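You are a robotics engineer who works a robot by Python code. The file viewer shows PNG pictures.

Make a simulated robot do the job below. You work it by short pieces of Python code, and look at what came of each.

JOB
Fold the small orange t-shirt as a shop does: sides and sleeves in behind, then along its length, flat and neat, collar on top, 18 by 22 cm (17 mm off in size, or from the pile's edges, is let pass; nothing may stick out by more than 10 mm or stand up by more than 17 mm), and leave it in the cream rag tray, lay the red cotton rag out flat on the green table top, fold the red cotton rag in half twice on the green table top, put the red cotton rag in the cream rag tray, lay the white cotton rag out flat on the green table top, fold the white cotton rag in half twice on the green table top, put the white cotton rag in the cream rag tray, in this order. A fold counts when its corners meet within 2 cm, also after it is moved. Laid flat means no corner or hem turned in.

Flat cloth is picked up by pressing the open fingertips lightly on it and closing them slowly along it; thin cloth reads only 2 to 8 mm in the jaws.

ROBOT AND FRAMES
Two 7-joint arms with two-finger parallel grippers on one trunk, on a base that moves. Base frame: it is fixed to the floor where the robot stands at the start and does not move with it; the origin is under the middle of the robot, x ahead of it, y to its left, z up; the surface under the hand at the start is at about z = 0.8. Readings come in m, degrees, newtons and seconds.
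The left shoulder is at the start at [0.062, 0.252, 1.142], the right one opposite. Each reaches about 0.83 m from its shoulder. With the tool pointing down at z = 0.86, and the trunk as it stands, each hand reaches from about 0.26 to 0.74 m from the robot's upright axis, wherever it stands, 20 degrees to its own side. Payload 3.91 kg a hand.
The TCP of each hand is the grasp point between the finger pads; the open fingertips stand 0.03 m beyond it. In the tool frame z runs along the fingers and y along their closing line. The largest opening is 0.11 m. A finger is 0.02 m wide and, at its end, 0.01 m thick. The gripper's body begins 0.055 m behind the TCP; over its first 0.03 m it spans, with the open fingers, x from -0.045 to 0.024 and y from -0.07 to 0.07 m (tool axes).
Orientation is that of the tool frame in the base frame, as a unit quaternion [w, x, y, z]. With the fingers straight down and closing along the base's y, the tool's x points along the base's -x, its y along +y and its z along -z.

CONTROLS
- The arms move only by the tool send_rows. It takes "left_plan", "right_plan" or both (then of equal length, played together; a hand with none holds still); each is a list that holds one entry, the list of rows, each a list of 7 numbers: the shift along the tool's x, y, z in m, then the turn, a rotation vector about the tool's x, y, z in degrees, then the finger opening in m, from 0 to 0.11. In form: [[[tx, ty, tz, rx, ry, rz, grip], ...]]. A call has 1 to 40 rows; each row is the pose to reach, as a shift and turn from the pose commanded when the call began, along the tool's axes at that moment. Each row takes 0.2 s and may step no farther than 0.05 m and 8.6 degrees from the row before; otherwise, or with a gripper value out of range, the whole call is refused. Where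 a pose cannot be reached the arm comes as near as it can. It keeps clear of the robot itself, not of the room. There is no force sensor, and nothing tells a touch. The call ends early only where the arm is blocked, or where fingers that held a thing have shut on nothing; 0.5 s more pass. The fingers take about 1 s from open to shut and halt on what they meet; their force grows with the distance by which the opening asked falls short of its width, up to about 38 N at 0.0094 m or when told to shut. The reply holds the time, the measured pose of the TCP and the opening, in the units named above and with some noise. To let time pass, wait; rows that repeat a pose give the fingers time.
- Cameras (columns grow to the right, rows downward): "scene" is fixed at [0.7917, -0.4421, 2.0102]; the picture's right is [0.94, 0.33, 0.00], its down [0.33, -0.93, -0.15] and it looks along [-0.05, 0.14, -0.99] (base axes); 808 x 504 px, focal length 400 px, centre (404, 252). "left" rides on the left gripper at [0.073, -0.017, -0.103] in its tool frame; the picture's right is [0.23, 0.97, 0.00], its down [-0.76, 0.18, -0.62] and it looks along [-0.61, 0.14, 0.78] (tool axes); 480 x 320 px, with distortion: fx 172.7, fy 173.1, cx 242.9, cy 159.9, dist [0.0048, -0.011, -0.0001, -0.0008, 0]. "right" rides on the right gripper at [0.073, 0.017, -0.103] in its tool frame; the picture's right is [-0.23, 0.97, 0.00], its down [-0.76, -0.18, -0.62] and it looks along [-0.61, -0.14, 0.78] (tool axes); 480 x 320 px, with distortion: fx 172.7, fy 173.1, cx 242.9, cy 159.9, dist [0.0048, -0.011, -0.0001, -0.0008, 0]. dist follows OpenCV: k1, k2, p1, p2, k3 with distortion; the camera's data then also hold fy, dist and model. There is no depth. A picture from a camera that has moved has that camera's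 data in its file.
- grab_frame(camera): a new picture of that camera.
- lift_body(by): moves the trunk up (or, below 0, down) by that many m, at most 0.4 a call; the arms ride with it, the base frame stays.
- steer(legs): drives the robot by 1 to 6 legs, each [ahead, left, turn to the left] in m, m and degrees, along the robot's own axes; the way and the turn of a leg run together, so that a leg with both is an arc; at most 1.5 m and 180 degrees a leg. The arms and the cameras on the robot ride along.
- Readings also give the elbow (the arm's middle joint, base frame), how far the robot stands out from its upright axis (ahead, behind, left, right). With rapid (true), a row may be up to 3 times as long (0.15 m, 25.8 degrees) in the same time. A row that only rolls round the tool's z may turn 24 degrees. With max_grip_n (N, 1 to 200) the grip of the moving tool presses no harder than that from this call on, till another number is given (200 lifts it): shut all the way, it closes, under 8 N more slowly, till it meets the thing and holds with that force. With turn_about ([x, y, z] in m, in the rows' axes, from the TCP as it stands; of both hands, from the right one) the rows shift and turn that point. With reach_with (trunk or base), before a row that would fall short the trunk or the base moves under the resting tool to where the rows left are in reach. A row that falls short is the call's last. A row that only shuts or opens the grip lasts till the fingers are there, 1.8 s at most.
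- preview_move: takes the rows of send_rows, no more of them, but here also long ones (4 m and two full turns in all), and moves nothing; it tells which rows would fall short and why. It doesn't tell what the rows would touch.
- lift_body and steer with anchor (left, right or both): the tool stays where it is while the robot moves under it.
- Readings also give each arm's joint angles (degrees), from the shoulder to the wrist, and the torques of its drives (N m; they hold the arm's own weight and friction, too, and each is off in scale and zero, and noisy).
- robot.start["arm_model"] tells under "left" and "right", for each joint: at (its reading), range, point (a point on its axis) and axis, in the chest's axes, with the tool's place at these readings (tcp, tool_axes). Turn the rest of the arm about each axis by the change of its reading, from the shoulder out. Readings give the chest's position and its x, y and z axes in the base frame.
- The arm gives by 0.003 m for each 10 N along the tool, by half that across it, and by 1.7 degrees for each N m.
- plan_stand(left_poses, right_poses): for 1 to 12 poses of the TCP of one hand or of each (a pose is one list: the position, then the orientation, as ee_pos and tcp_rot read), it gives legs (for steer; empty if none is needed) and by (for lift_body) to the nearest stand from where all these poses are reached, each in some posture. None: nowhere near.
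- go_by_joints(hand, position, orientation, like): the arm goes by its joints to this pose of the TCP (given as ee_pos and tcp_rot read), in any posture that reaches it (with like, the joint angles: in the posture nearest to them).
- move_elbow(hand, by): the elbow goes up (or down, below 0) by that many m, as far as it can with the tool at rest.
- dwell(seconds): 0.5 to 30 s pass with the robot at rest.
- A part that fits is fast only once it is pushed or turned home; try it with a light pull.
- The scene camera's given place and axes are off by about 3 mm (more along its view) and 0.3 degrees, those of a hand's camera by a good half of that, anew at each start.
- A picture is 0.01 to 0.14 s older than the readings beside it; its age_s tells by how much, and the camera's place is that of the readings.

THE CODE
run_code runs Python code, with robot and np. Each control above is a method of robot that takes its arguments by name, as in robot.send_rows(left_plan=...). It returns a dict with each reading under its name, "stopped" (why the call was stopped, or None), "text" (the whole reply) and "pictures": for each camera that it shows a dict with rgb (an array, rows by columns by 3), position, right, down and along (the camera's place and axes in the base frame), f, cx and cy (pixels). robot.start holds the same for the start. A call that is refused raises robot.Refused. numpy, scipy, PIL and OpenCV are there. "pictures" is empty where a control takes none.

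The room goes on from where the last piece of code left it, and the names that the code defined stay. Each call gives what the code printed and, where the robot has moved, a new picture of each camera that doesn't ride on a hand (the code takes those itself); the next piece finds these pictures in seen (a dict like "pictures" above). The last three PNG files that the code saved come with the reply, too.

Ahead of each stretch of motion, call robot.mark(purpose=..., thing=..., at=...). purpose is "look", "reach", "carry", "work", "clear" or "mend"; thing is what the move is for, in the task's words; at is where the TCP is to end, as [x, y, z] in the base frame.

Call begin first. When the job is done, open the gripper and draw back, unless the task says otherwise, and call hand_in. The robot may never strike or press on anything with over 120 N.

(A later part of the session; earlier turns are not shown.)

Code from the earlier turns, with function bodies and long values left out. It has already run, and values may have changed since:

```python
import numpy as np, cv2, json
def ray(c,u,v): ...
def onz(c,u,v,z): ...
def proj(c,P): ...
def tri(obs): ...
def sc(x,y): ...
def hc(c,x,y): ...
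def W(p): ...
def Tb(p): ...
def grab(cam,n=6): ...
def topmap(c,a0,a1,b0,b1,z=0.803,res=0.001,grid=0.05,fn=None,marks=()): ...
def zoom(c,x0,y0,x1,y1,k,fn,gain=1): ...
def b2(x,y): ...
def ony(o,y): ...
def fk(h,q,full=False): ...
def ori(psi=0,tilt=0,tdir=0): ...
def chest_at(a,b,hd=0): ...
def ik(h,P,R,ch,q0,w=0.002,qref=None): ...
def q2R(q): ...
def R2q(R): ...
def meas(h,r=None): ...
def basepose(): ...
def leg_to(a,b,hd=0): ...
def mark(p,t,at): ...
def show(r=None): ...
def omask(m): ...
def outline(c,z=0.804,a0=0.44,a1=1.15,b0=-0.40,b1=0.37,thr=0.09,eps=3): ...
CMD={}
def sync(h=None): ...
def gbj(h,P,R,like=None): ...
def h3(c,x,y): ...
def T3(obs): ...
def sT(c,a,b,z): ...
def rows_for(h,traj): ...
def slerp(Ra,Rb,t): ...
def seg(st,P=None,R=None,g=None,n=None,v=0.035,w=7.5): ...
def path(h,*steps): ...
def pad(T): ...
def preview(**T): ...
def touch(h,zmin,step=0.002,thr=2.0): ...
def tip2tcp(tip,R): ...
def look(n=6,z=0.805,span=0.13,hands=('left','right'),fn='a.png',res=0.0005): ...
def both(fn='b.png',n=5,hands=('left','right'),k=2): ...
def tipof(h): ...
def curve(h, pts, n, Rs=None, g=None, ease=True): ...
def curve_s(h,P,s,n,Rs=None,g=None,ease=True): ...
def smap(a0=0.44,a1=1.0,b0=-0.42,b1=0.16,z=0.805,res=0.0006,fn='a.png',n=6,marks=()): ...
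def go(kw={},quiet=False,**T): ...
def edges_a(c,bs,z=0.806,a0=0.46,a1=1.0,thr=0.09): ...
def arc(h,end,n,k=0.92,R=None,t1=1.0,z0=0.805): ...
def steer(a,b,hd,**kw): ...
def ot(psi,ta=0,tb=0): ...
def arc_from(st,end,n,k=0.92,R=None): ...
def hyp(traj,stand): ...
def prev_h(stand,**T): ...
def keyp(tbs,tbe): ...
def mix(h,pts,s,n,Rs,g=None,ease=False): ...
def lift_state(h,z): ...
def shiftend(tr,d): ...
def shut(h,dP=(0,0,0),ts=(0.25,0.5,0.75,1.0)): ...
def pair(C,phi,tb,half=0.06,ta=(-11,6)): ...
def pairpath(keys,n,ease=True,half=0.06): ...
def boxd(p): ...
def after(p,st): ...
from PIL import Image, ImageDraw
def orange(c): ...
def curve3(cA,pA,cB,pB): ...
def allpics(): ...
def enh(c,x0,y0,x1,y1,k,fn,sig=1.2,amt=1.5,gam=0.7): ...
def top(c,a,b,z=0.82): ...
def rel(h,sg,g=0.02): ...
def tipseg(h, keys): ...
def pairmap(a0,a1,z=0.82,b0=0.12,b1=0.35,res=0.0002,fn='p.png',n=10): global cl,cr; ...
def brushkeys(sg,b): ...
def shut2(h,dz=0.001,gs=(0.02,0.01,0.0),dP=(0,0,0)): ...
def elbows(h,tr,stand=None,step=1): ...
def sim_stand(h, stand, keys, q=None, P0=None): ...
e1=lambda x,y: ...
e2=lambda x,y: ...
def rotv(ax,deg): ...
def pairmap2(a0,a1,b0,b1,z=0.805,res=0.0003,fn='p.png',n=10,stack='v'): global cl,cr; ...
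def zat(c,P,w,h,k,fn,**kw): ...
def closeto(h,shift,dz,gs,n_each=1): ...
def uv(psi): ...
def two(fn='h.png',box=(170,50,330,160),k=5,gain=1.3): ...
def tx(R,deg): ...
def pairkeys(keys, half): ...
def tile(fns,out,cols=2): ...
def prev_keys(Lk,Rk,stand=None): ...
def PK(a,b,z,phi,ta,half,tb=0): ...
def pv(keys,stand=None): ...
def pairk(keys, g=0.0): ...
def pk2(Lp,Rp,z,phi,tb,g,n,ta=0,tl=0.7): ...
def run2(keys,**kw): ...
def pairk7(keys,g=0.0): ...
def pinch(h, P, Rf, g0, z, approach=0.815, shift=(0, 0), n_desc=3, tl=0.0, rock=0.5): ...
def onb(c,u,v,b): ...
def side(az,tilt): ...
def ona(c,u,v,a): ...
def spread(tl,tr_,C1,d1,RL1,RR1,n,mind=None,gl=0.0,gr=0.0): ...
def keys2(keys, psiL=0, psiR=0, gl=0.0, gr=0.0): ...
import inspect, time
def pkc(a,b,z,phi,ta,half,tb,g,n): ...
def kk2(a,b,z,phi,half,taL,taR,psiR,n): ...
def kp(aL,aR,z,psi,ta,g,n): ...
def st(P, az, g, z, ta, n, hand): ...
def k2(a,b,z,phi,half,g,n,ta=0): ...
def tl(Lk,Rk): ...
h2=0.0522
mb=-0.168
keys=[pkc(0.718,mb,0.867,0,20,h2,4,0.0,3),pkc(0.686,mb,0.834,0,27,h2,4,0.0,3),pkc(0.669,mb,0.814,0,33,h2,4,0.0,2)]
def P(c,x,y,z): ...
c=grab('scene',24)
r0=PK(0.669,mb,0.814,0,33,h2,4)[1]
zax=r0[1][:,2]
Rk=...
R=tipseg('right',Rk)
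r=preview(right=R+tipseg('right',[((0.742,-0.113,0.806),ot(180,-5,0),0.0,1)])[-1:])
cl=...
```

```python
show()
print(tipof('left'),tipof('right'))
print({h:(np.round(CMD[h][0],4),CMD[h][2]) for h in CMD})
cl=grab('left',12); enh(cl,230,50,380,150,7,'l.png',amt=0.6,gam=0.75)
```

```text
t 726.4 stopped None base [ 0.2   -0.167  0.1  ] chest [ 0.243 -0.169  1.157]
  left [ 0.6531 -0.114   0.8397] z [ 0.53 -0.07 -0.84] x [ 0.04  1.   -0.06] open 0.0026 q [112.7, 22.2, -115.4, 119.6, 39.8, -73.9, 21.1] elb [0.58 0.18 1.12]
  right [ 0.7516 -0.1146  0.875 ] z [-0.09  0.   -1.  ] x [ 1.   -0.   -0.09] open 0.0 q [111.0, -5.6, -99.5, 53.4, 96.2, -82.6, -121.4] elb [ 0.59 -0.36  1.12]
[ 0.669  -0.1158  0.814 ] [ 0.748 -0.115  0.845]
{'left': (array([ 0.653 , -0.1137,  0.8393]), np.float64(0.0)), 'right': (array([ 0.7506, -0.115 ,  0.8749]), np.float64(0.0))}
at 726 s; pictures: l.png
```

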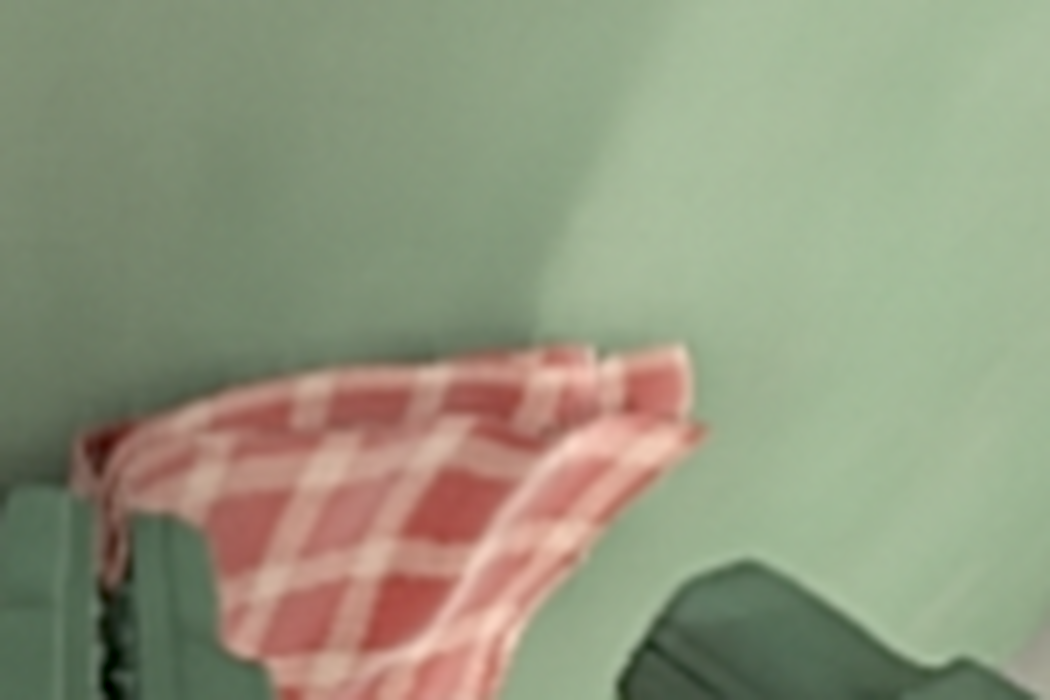

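```python
Rp_=ot(180,-5,0)
go(right=tipseg('right',[((0.742,-0.113,0.82),Rp_,0.0,2),((0.741,-0.113,0.8052),Rp_,0.0,3)]))
lk=pkc(0.647,mb,0.815,0,36,h2,4,0.0,5)[0]
go(left=tipseg('left',[lk]))
cr=grab('right',16); topmap(cr,0.70,0.82,-0.19,-0.06,0.807,0.00015,0.01,'r.png')
cl=grab('left',16); enh(cl,230,50,380,150,7,'l.png',amt=0.6,gam=0.75)
```

```text
right t 727.7 tip [ 0.7418 -0.1129  0.8056] err mm [0.9 0.  0.4] deg [ 0.1  0.2 -0.4] open 0.0 q [ 108   -6 -102   53   95  -79 -121] tq [15.1, -1.65, 5.37, -0.41]
left t 729.0 tip [ 0.6478 -0.1154  0.8154] err mm [0.8 0.5 0.4] deg [-0.3 -0.1 -0. ] open 0.0026 q [ 112   21 -117  124   34  -79   27] tq [15.29, 0.94, 6.48, 2.85]
at 729 s; pictures: scene, r.png, l.png
```

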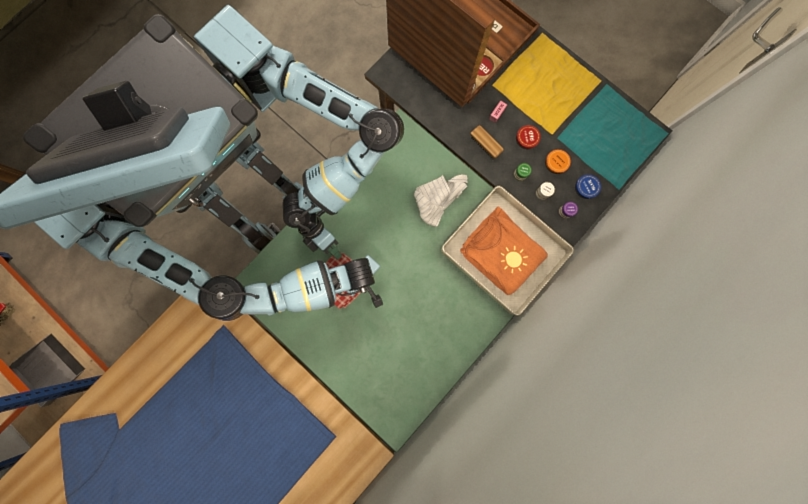

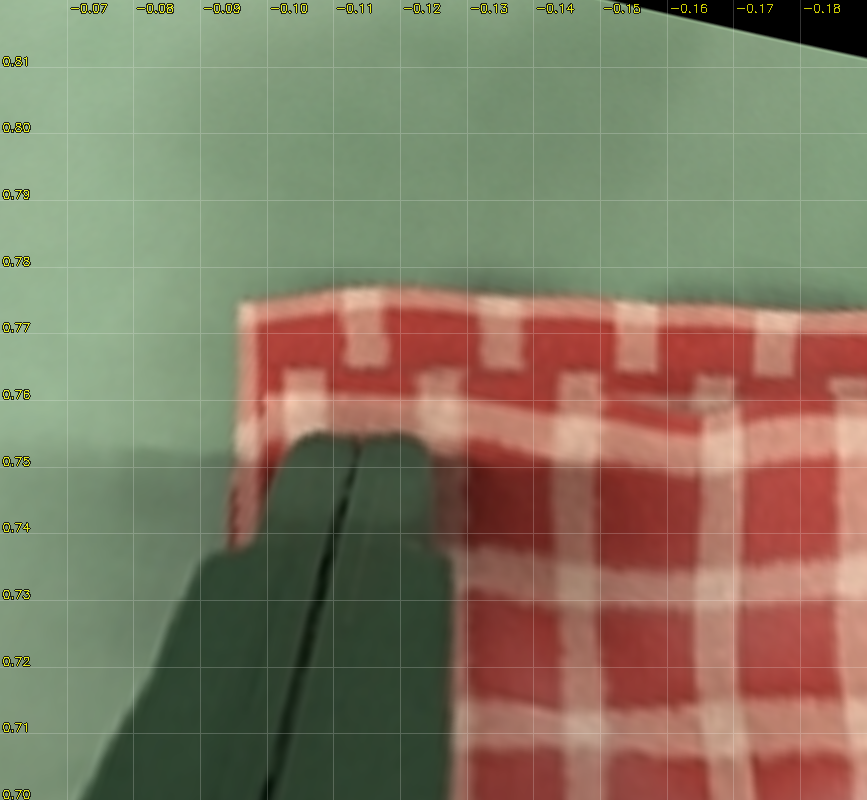

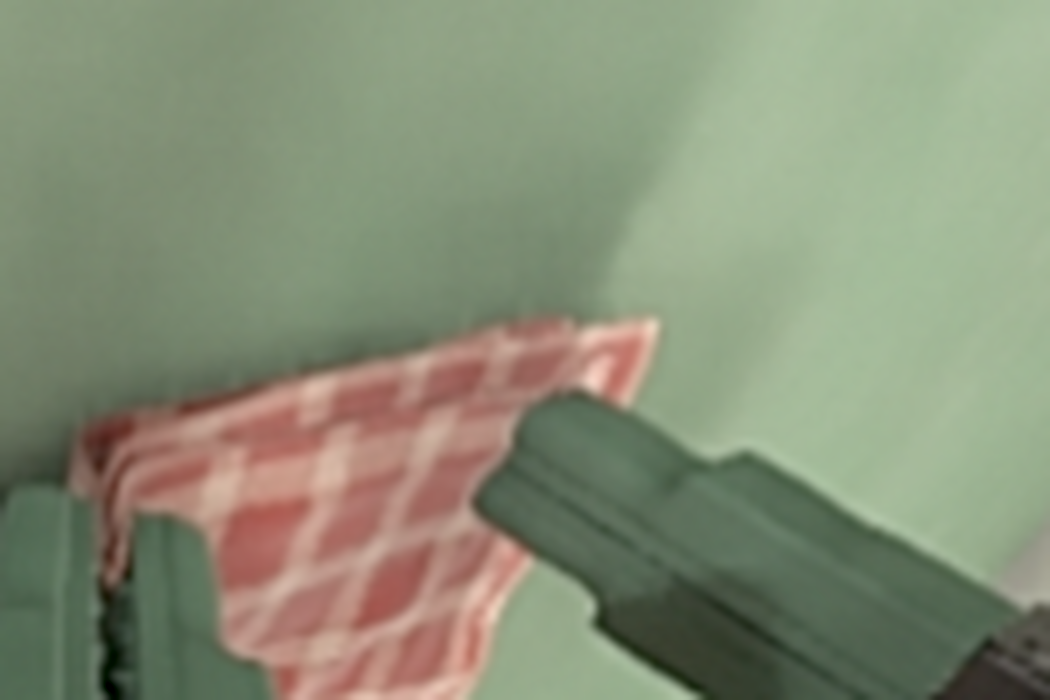

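```python
Rp2=ot(180,-2,0)
go(right=tipseg('right',[((0.738,-0.113,0.818),Rp2,0.0,1),((0.722,-0.111,0.818),Rp2,0.0,1),((0.72,-0.111,0.802),Rp2,0.0,3)]))
lk=pkc(0.631,mb,0.815,0,36,h2,4,0.0,5)[0]
go(left=tipseg('left',[lk]))
cr=grab('right',16); topmap(cr,0.68,0.80,-0.19,-0.06,0.807,0.00015,0.01,'r.png')
cl=grab('left',16); enh(cl,230,50,380,150,7,'l.png',amt=0.6,gam=0.75)
```

```text
right t 730.7 tip [ 0.7216 -0.1109  0.805 ] err mm [1.4 0.1 3. ] deg [ 0.1 -0.3  0. ] open 0.0 q [ 110   -3 -104   64   92  -75 -112] tq [13.38, -0.57, 4.47, -0.32]
left t 732.1 tip [ 0.6346 -0.1155  0.8146] err mm [ 3.4  0.3 -0.5] deg [-0.1 -0.5  0.1] open 0.0026 q [ 111   21 -118  126   33  -81   29] tq [13.03, -0.85, 5.89, 5.38]
at 732 s; pictures: scene, r.png, l.png
```

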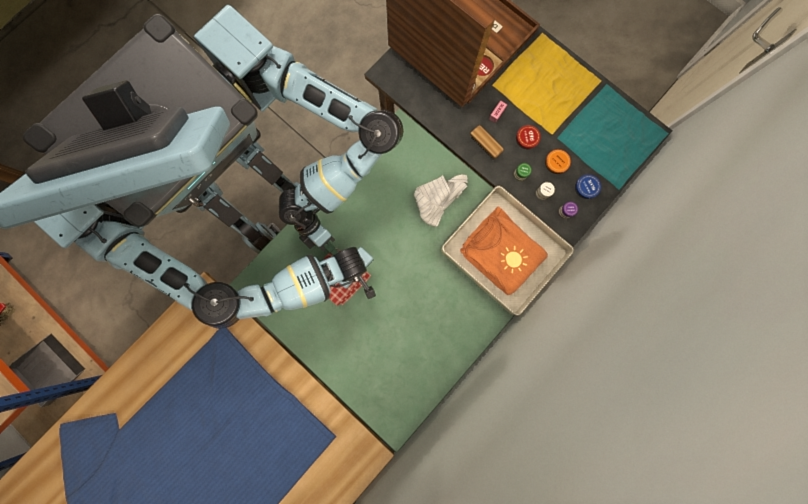

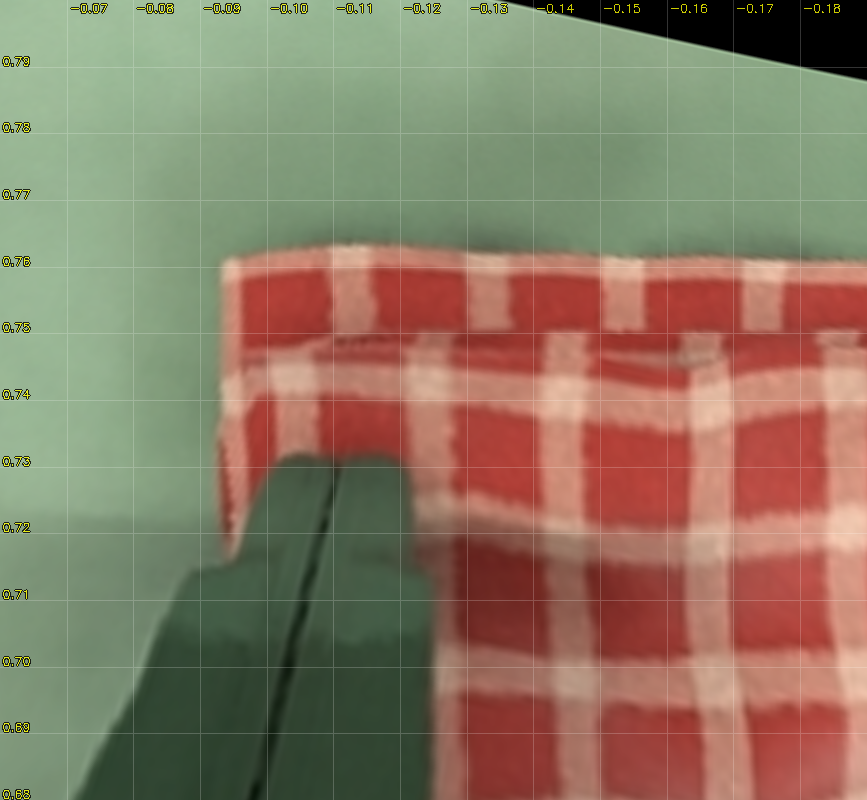

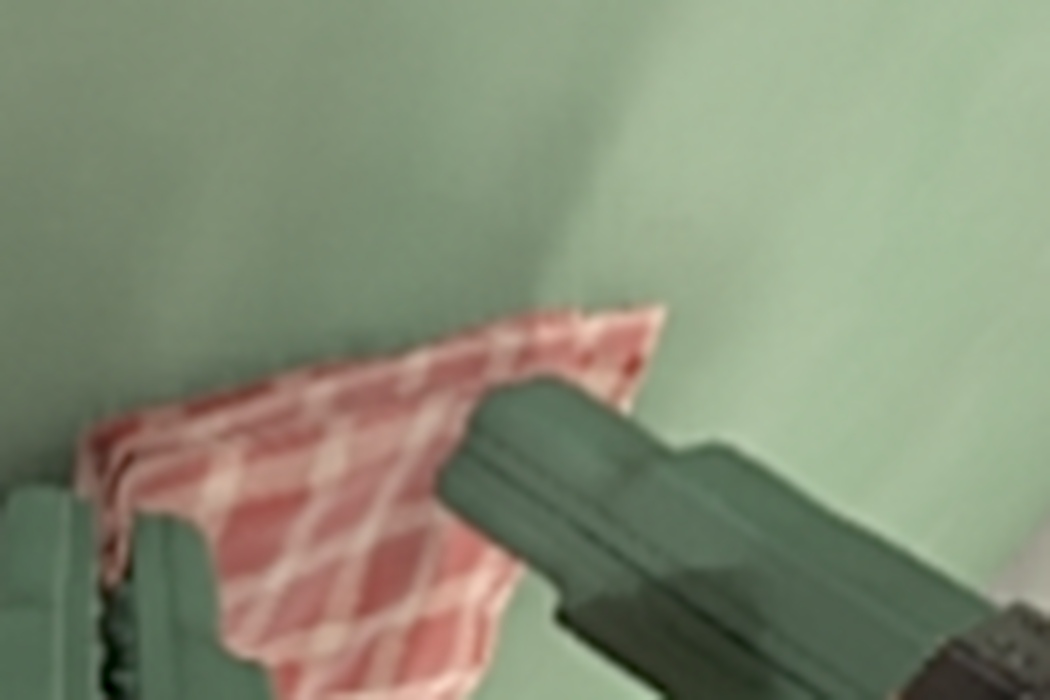

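```python
cl=grab('left',60)
enh(cl,236,86,332,126,14,'l.png',amt=1.2,gam=0.7)
topmap(cl,0.61,0.78,-0.125,-0.075,0.804,0.00012,0.01,'p.png')
Image.open('p.png').rotate(-90,expand=True).save('p.png')
cr=grab('right',40); f=zat(cr,(0.74,-0.097,0.806),40,44,20,'r.png',amt=1.0,gam=0.7)
```

```text
r.png 201 91 20
at 732 s; pictures: l.png, p.png, r.png
```

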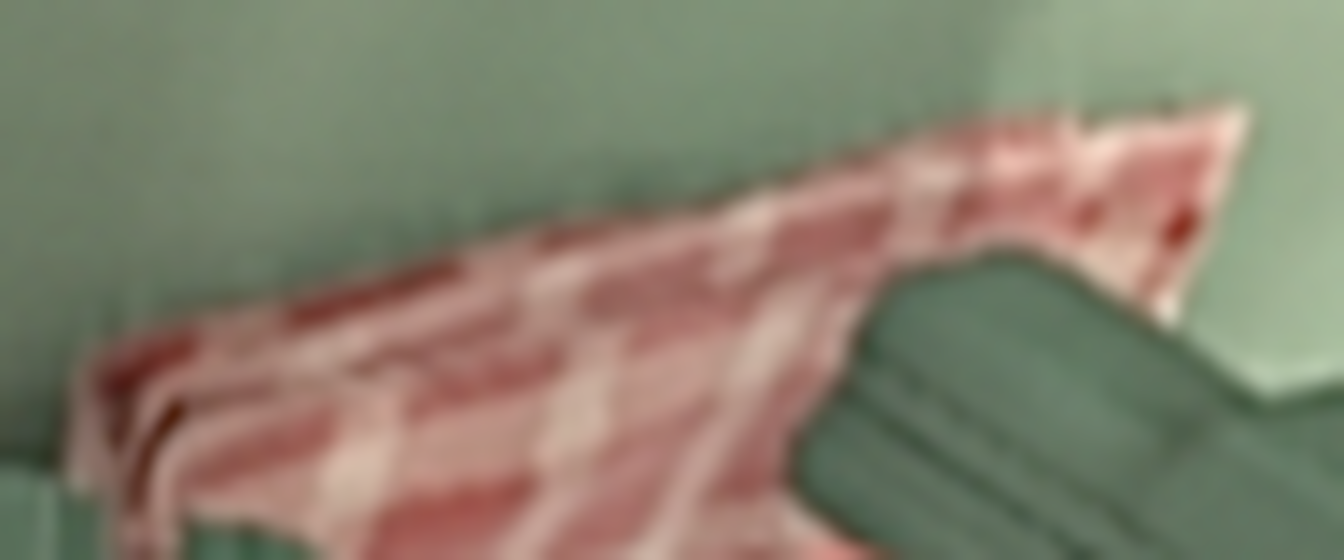

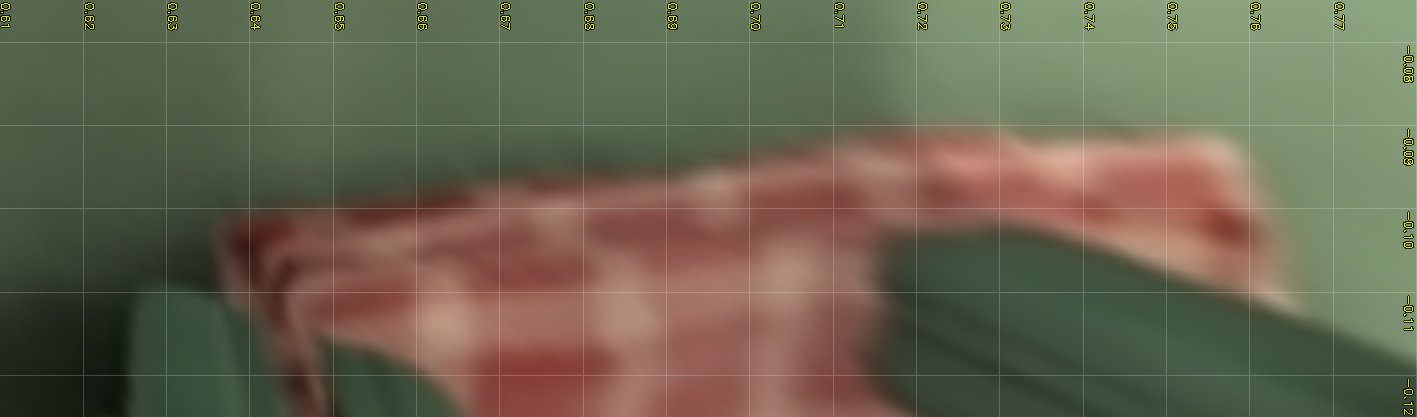

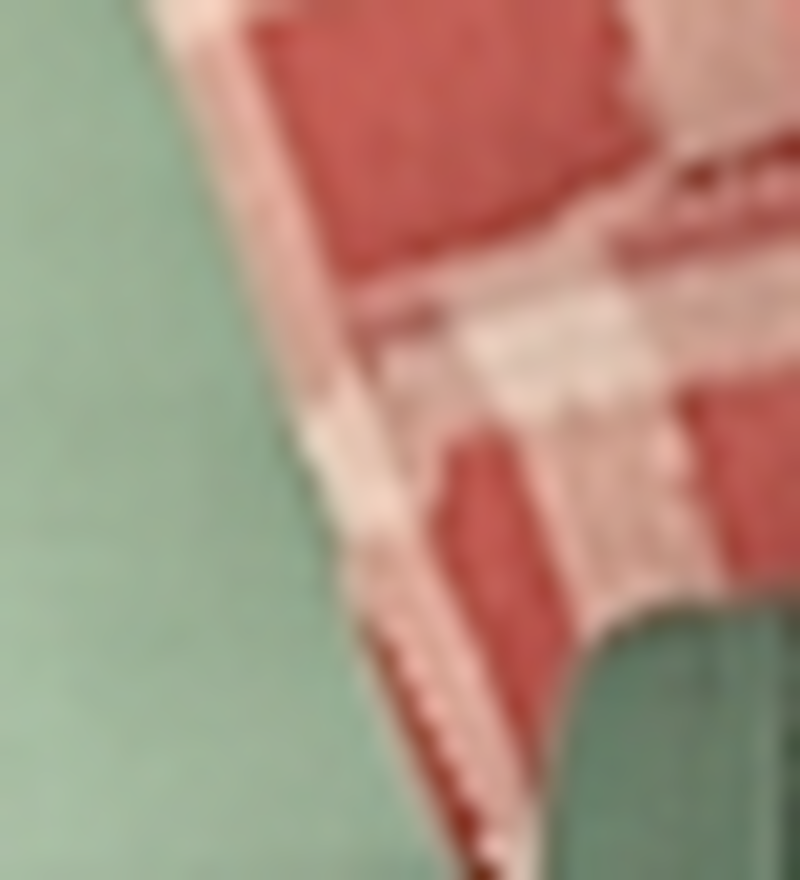

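```python
mark('mend','red cotton rag',(0.713,-0.163,0.833))
l0=pkc(0.631,mb,0.815,0,36,h2,4,0.0,1)[0]; zax=l0[1][:,2]
go(right=tipseg('right',[((0.72,-0.111,0.83),Rp2,0.0,2)]),left=tipseg('left',[((0.634,l0[0][1],0.815),l0[1],0.02,2)]),quiet=True)
e=pkc(0.713,-0.163,0.848,0,0,0.055,4,0.048,1)
Lk=[(np.array([0.634,l0[0][1],0.815])-zax*0.035,l0[1],0.024,3),((0.63,-0.11,0.86),l0[1],0.03,4),(e[0][0],e[0][1],0.048,7)]
Rk=[((0.725,-0.17,0.858),ot(150,0,0),0.02,5),((0.72,-0.215,0.858),ot(112,0,3),0.044,5),(e[1][0],e[1][1],0.044,4)]
L,R=tl(Lk,Rk); r=preview(left=L,right=R)
if 'every row' in r['text']:
    go(left=L,right=R)
    pairmap2(0.59,0.79,-0.26,-0.06,z=0.807,res=0.0003,stack='h')
    f=zat(cl,(0.69,-0.10,0.808),170,70,6,'l.png',gam=0.75)
    f=zat(cr,(0.69,-0.225,0.808),170,70,6,'r.png',gam=0.75)
```

```text
every row is in reach
left t 736.2 tip [ 0.7137 -0.1086  0.848 ] err mm [ 0.7 -0.6 -0. ] deg [-0.1 -0.1 -0.2] open 0.0487 q [ 115   21 -103   90   92  -73  -22] tq [19.68, 1.44, 7.39, 0.24]
right t 736.2 tip [ 0.7137 -0.2176  0.848 ] err mm [ 0.7  0.5 -0. ] deg [-0.1 -0.1  0.1] open 0.0439 q [ 116   19 -104   90   92  -72  -20] tq [14.86, -0.49, 7.72, -1.1]
cams [ 0.6978 -0.027   0.9756] [ 0.6976 -0.2988  0.9753]
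l.png 138 61 6
r.png 179 63 6
at 736 s; pictures: scene, p.png, l.png, r.png
```

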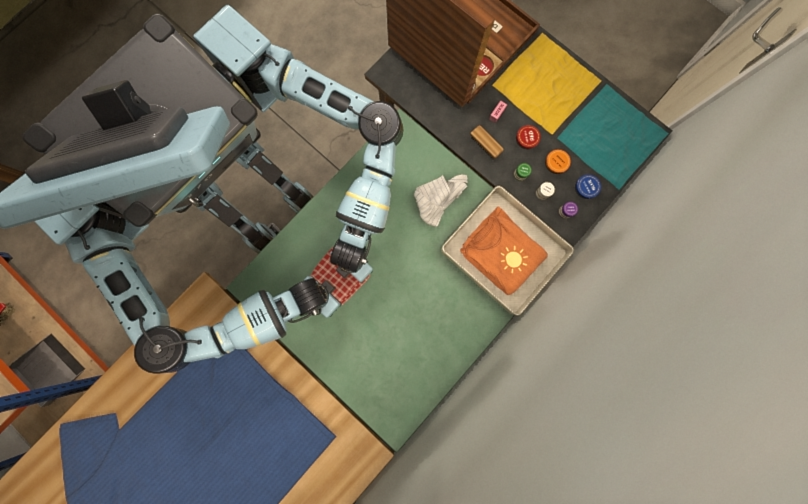

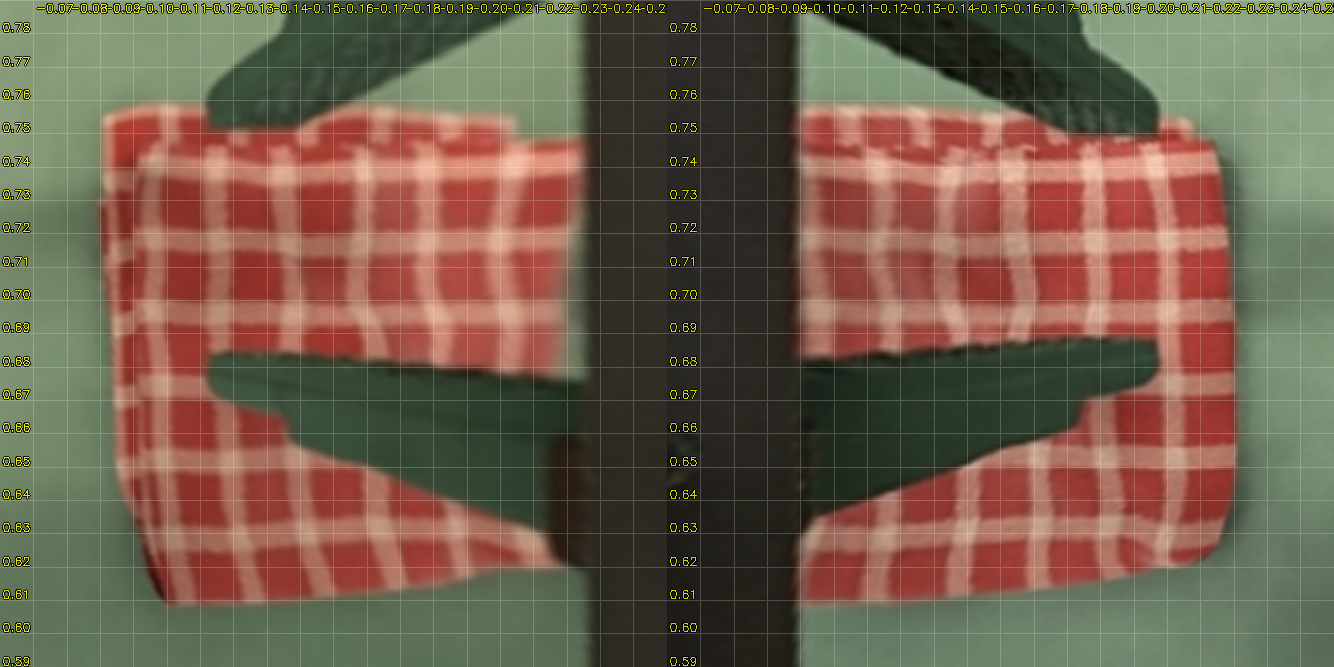

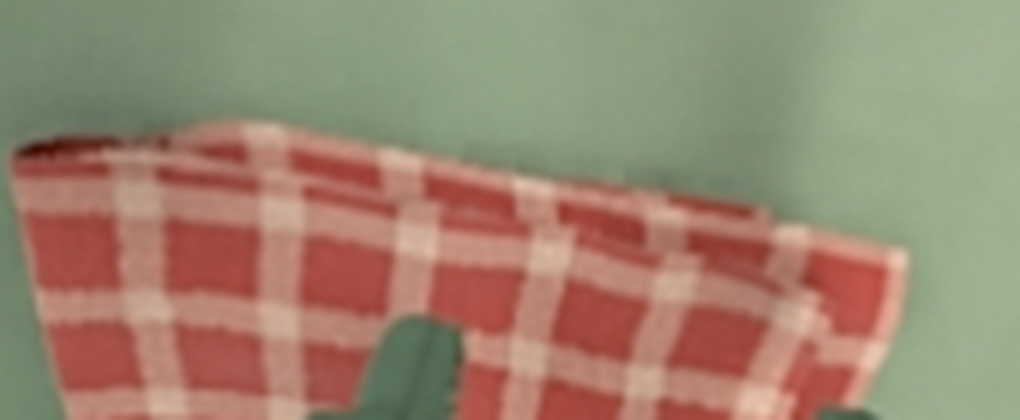

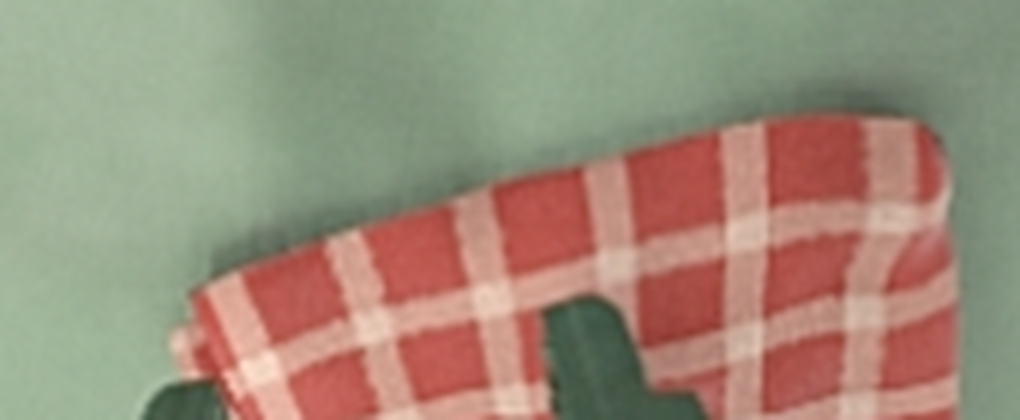

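```python
print(tipof('left'), tipof('right'))
Lp=(0.7105,-0.113); Rp=(0.7145,-0.2205)
def pk3(Lp,Rp,zl,zr,phi,tb,gl,gr,n,ta=0):
    l,r=PK(0,0,0,phi,ta,0,tb)
    return ((Lp[0],Lp[1],zl),tx(l[1],0.7),gl,n),((Rp[0],Rp[1],zr),r[1],gr,n)
keys=[pk3(Lp,Rp,0.818,0.818,0,4,0.048,0.044,2),pk3(Lp,Rp,0.8042,0.8038,0,4,0.048,0.044,3)]
for i,f in enumerate([0.86,0.72,0.58,0.43,0.27,0,0]):
    keys.append(pk3(Lp,Rp,0.8042,0.8038,0,4-0.12*(i+1),0.048*f,0.044*f,1))
keys.append(keys[-1])
run2(keys)
run2([pk3(Lp,Rp,0.82,0.82,0,3,0,0,2,ta=3),pk3((Lp[0]-0.008,Lp[1]),(Rp[0]-0.008,Rp[1]),0.85,0.85,0,3,0,0,2,ta=10)])
cl=grab('left',12); enh(cl,120,50,340,170,5,'l.png',amt=0.6,gam=0.75)
cr=grab('right',12); enh(cr,150,50,370,170,5,'r.png',amt=0.6,gam=0.75)
```

```text
[ 0.713 -0.108  0.848] [ 0.713 -0.218  0.848]
left t 739.5 tip [ 0.7108 -0.1134  0.8061] err mm [ 0.2 -0.3  1.9] deg [-0.1 -0.2 -0.3] open 0.0048 q [ 112   19 -106   88   88  -70  -21] tq [18.06, 1.76, 6.0, 0.58]
right t 739.5 tip [ 0.7147 -0.2204  0.8067] err mm [0.2 0.1 2.9] deg [0.  0.1 0.1] open 0.0053 q [ 113   18 -107   87   89  -69  -21] tq [12.97, -0.8, 5.35, -0.57]
left t 740.7 tip [ 0.7027 -0.1132  0.8499] err mm [ 0.3 -0.1 -0.1] deg [-0.3  0.2 -0.1] open 0.0048 q [ 118   22 -107  101   80  -69   -9] tq [18.66, 0.6, 8.21, -0.18]
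right t 740.7 tip [ 0.7068 -0.22    0.8504] err mm [0.5 0.3 0.4] deg [0.3 0.2 0.2] open 0.0024 q [ 119   21 -108  100   81  -68   -8] tq [14.53, 0.69, 7.63, -1.07]
at 741 s; pictures: scene, l.png, r.png
```

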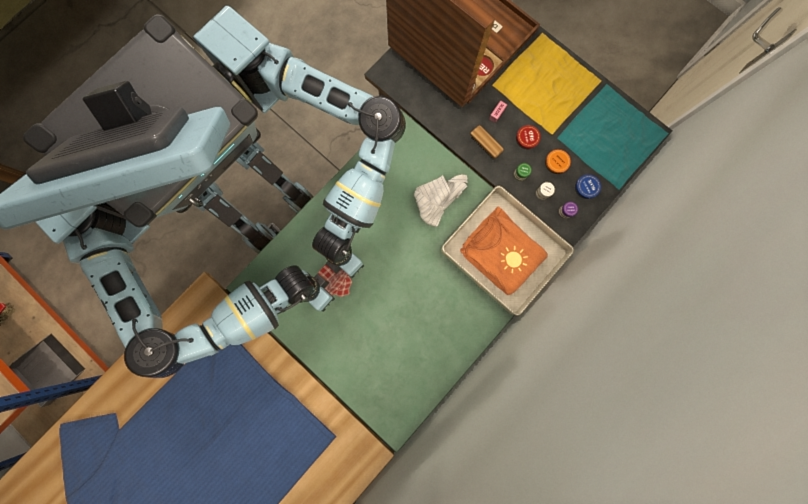

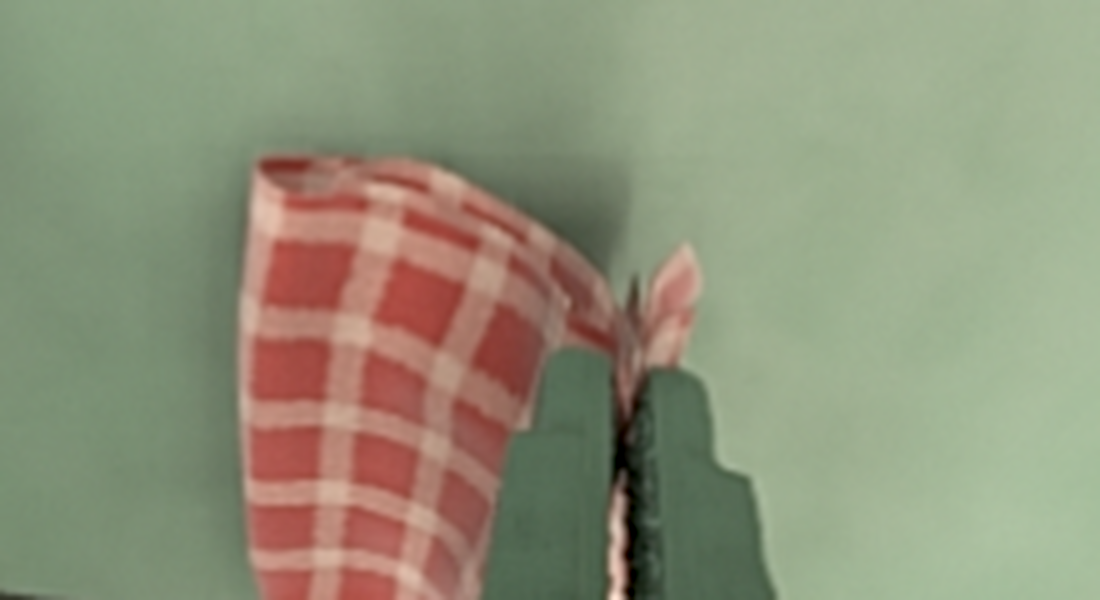

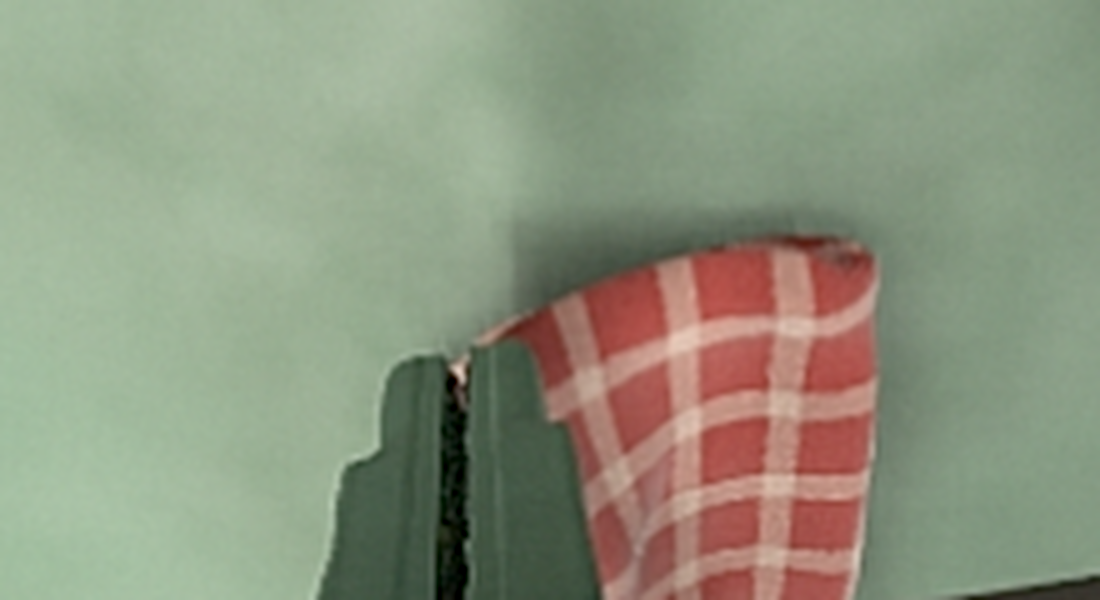

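```python
cl=grab('left',24); enh(cl,222,88,282,138,18,'p.png',amt=0.9,gam=0.7)
run2([pk3(Lp,Rp,0.82,0.82,0,3,0,0,2,ta=3),pk3(Lp,Rp,0.8048,0.8048,0,3,0,0,3)])
cl=grab('left',24); enh(cl,212,88,292,138,14,'l.png',amt=0.9,gam=0.7)
topmap(cl,0.66,0.76,-0.135,-0.075,0.806,0.0001,0.01,'r.png'); Image.open('r.png').rotate(-90,expand=True).save('r.png')
```

```text
left t 742.3 tip [ 0.711  -0.1136  0.8065] err mm [ 0.5 -0.5  1.6] deg [-0.3 -0.1  0. ] open 0.0048 q [ 112   19 -106   88   89  -70  -21] tq [17.99, 1.35, 6.01, 0.95]
right t 742.3 tip [ 0.7151 -0.2206  0.8075] err mm [ 0.5 -0.1  2.7] deg [ 0.1 -0.3  0.1] open 0.0024 q [ 113   18 -107   87   89  -69  -21] tq [13.04, -0.61, 5.91, -0.62]
at 742 s; pictures: scene, p.png, l.png, r.png
```

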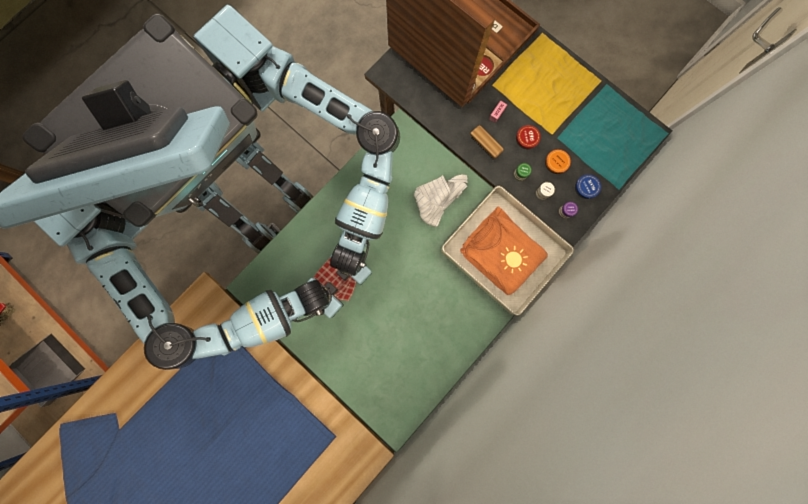

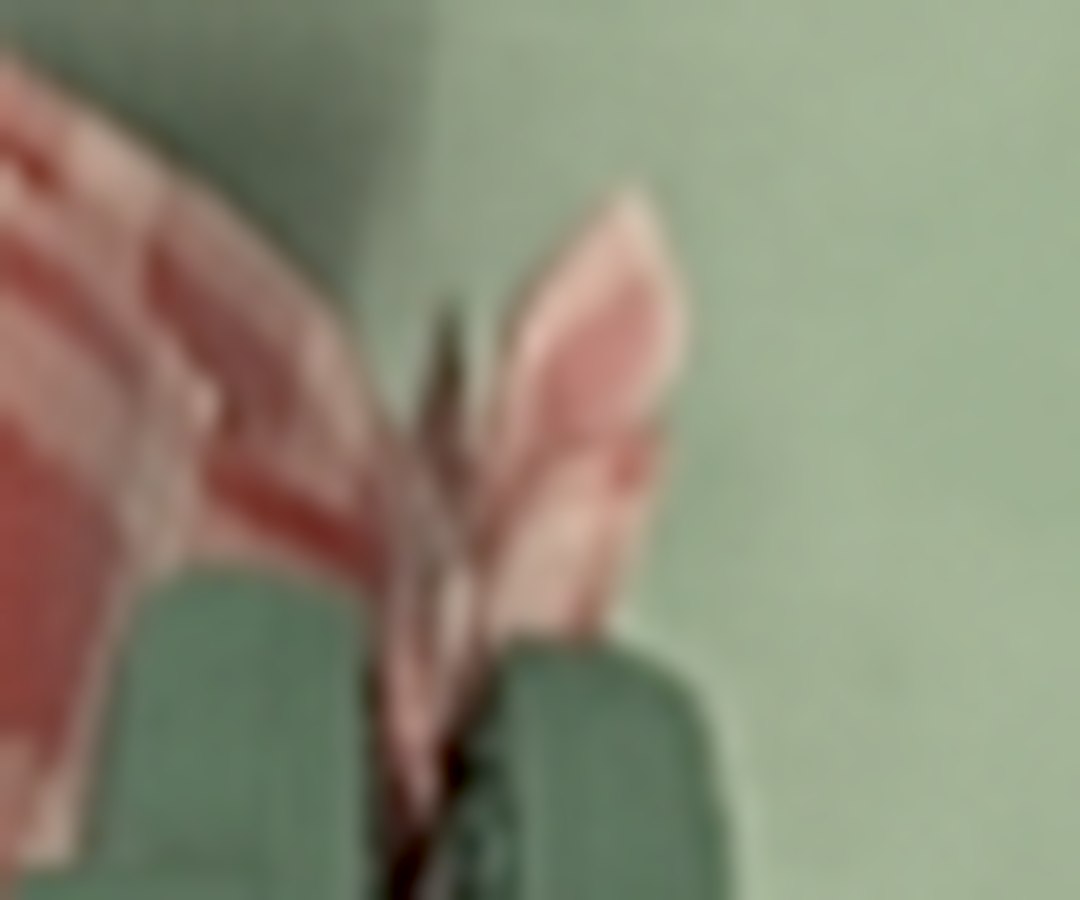

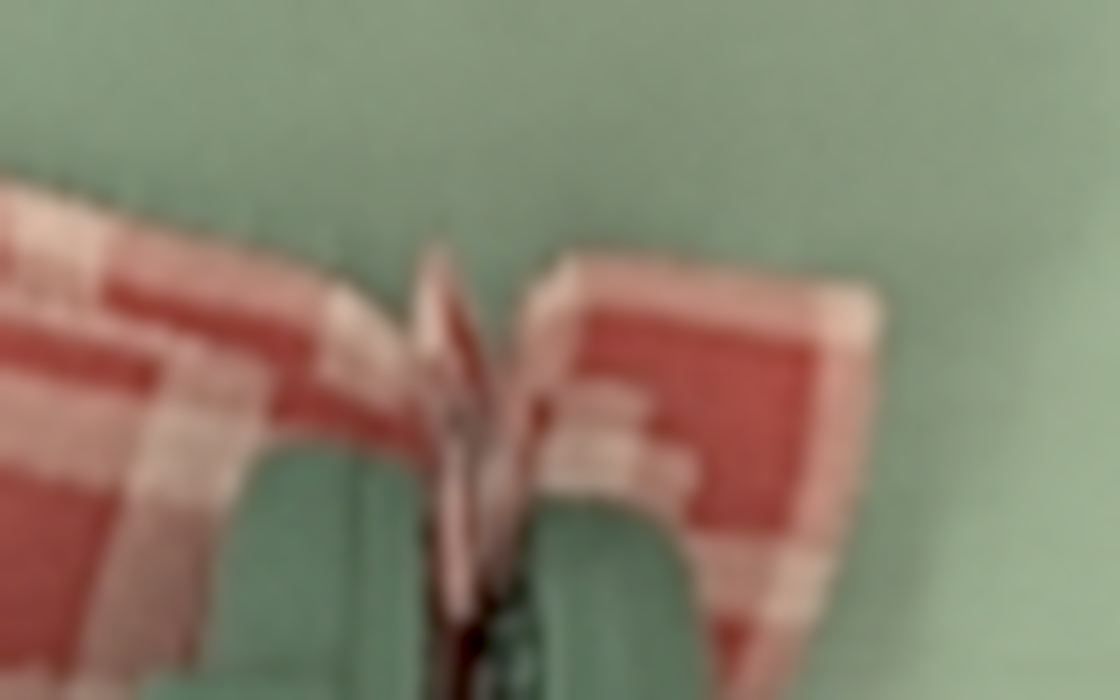

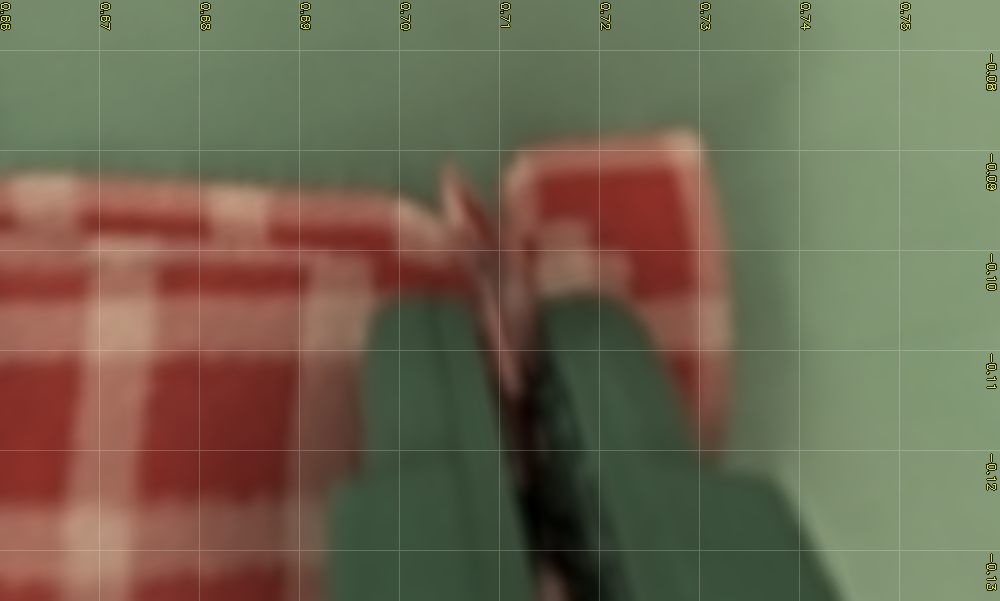

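```python
keys=[]
for g in [0.012,0.02,0.028,0.036,0.044,0.052,0.058]:
    keys.append(pk3((Lp[0]+(g-0.005)/2,Lp[1]),(Rp[0]+(g-0.005)/2,Rp[1]),0.8042,0.8046,0,3,g,g,1))
keys.append(keys[-1])
La=(Lp[0]+0.0265,Lp[1]); Ra=(Rp[0]+0.0265,Rp[1])
keys+= [pk3(La,Ra,0.825,0.825,0,3,0.058,0.058,2),pk3(La,Ra,0.85,0.85,0,3,0.058,0.058,2)]
run2(keys)
pairmap2(0.61,0.81,-0.26,-0.06,z=0.807,res=0.0003,stack='h')
f=zat(cl,(0.73,-0.10,0.808),130,70,8,'l.png',gam=0.75)
```

```text
left t 745.1 tip [ 0.737  -0.1126  0.85  ] err mm [-0.   0.5  0. ] deg [-0.2 -0.1  0. ] open 0.0576 q [ 116   18 -103   84   93  -74  -25] tq [20.53, 1.17, 7.66, -0.01]
right t 745.1 tip [ 0.7415 -0.2209  0.8504] err mm [ 0.4 -0.5  0.4] deg [ 0.2 -0.2  0.2] open 0.0583 q [ 116   17 -104   82   94  -73  -26] tq [15.92, 0.28, 7.51, -1.04]
cams [ 0.7208 -0.0332  0.9791] [ 0.7252 -0.3006  0.9792]
l.png 175 61 8
at 745 s; pictures: scene, p.png, l.png
```

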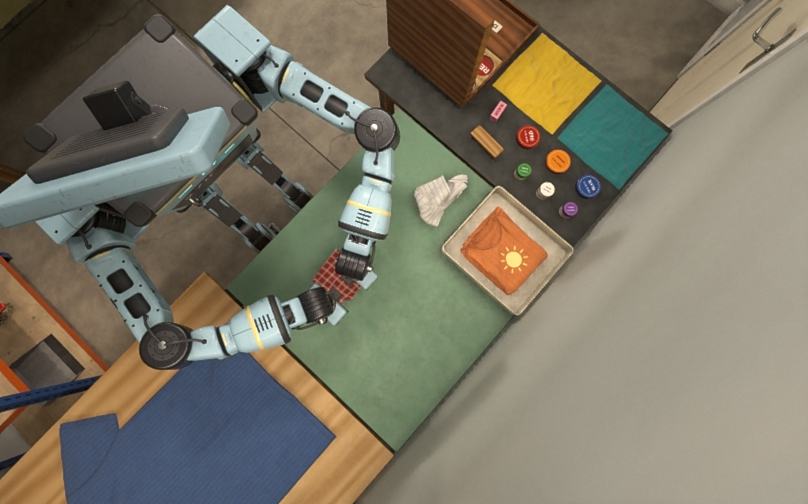

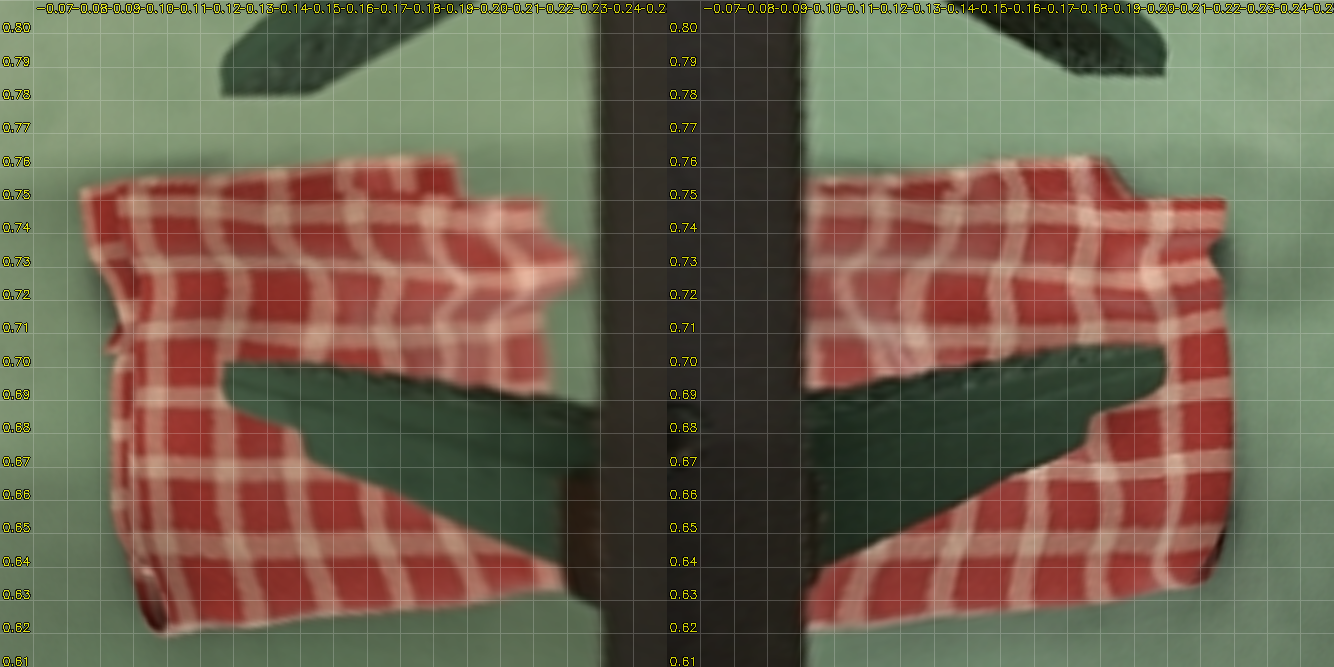

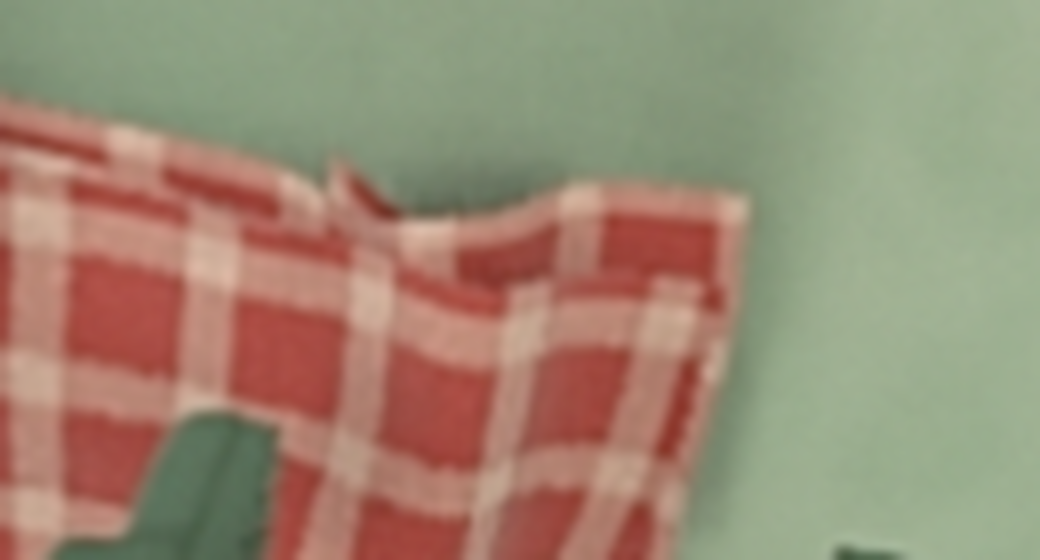

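```python
mark('mend','red cotton rag',(0.729,-0.2215,0.835))
Rr=ot(90,0,3)
R=pinch('right',(0.7275,-0.2215),Rr,0.034,0.8042,approach=0.828,shift=(0,0),n_desc=3)
L=tipseg('left',[((0.745,-0.085,0.865),tx(ot(-50,0,-2),0.7),0.04,6),((0.745,-0.09,0.865),tx(ot(-5,0,0),0.7),0.034,6)])
# left only turns once the right hand has left; first the right pinch
go(right=R)
R=tipseg('right',[((0.725,-0.223,0.825),Rr,0.0,2),((0.70,-0.235,0.875),ot(78,8,3),0.0,3)])
go(right=R)
cs=both('b.png')
```

```text
right t 747.4 tip [ 0.7283 -0.2212  0.8047] err mm [0.8 0.3 0.5] deg [ 0.  -0.1  0.1] open 0.0024 q [ 113   15 -108   82   90  -71  -23] tq [15.99, -0.16, 6.91, -1.22]
right t 748.9 tip [ 0.7001 -0.2349  0.8757] err mm [-0.  -0.   0.6] deg [ 0.2 -0.3  0.1] open 0.0024 q [ 121   24 -106  103   84  -70    2] tq [14.02, -0.57, 7.82, -1.08]
at 749 s; pictures: scene, b.png
```

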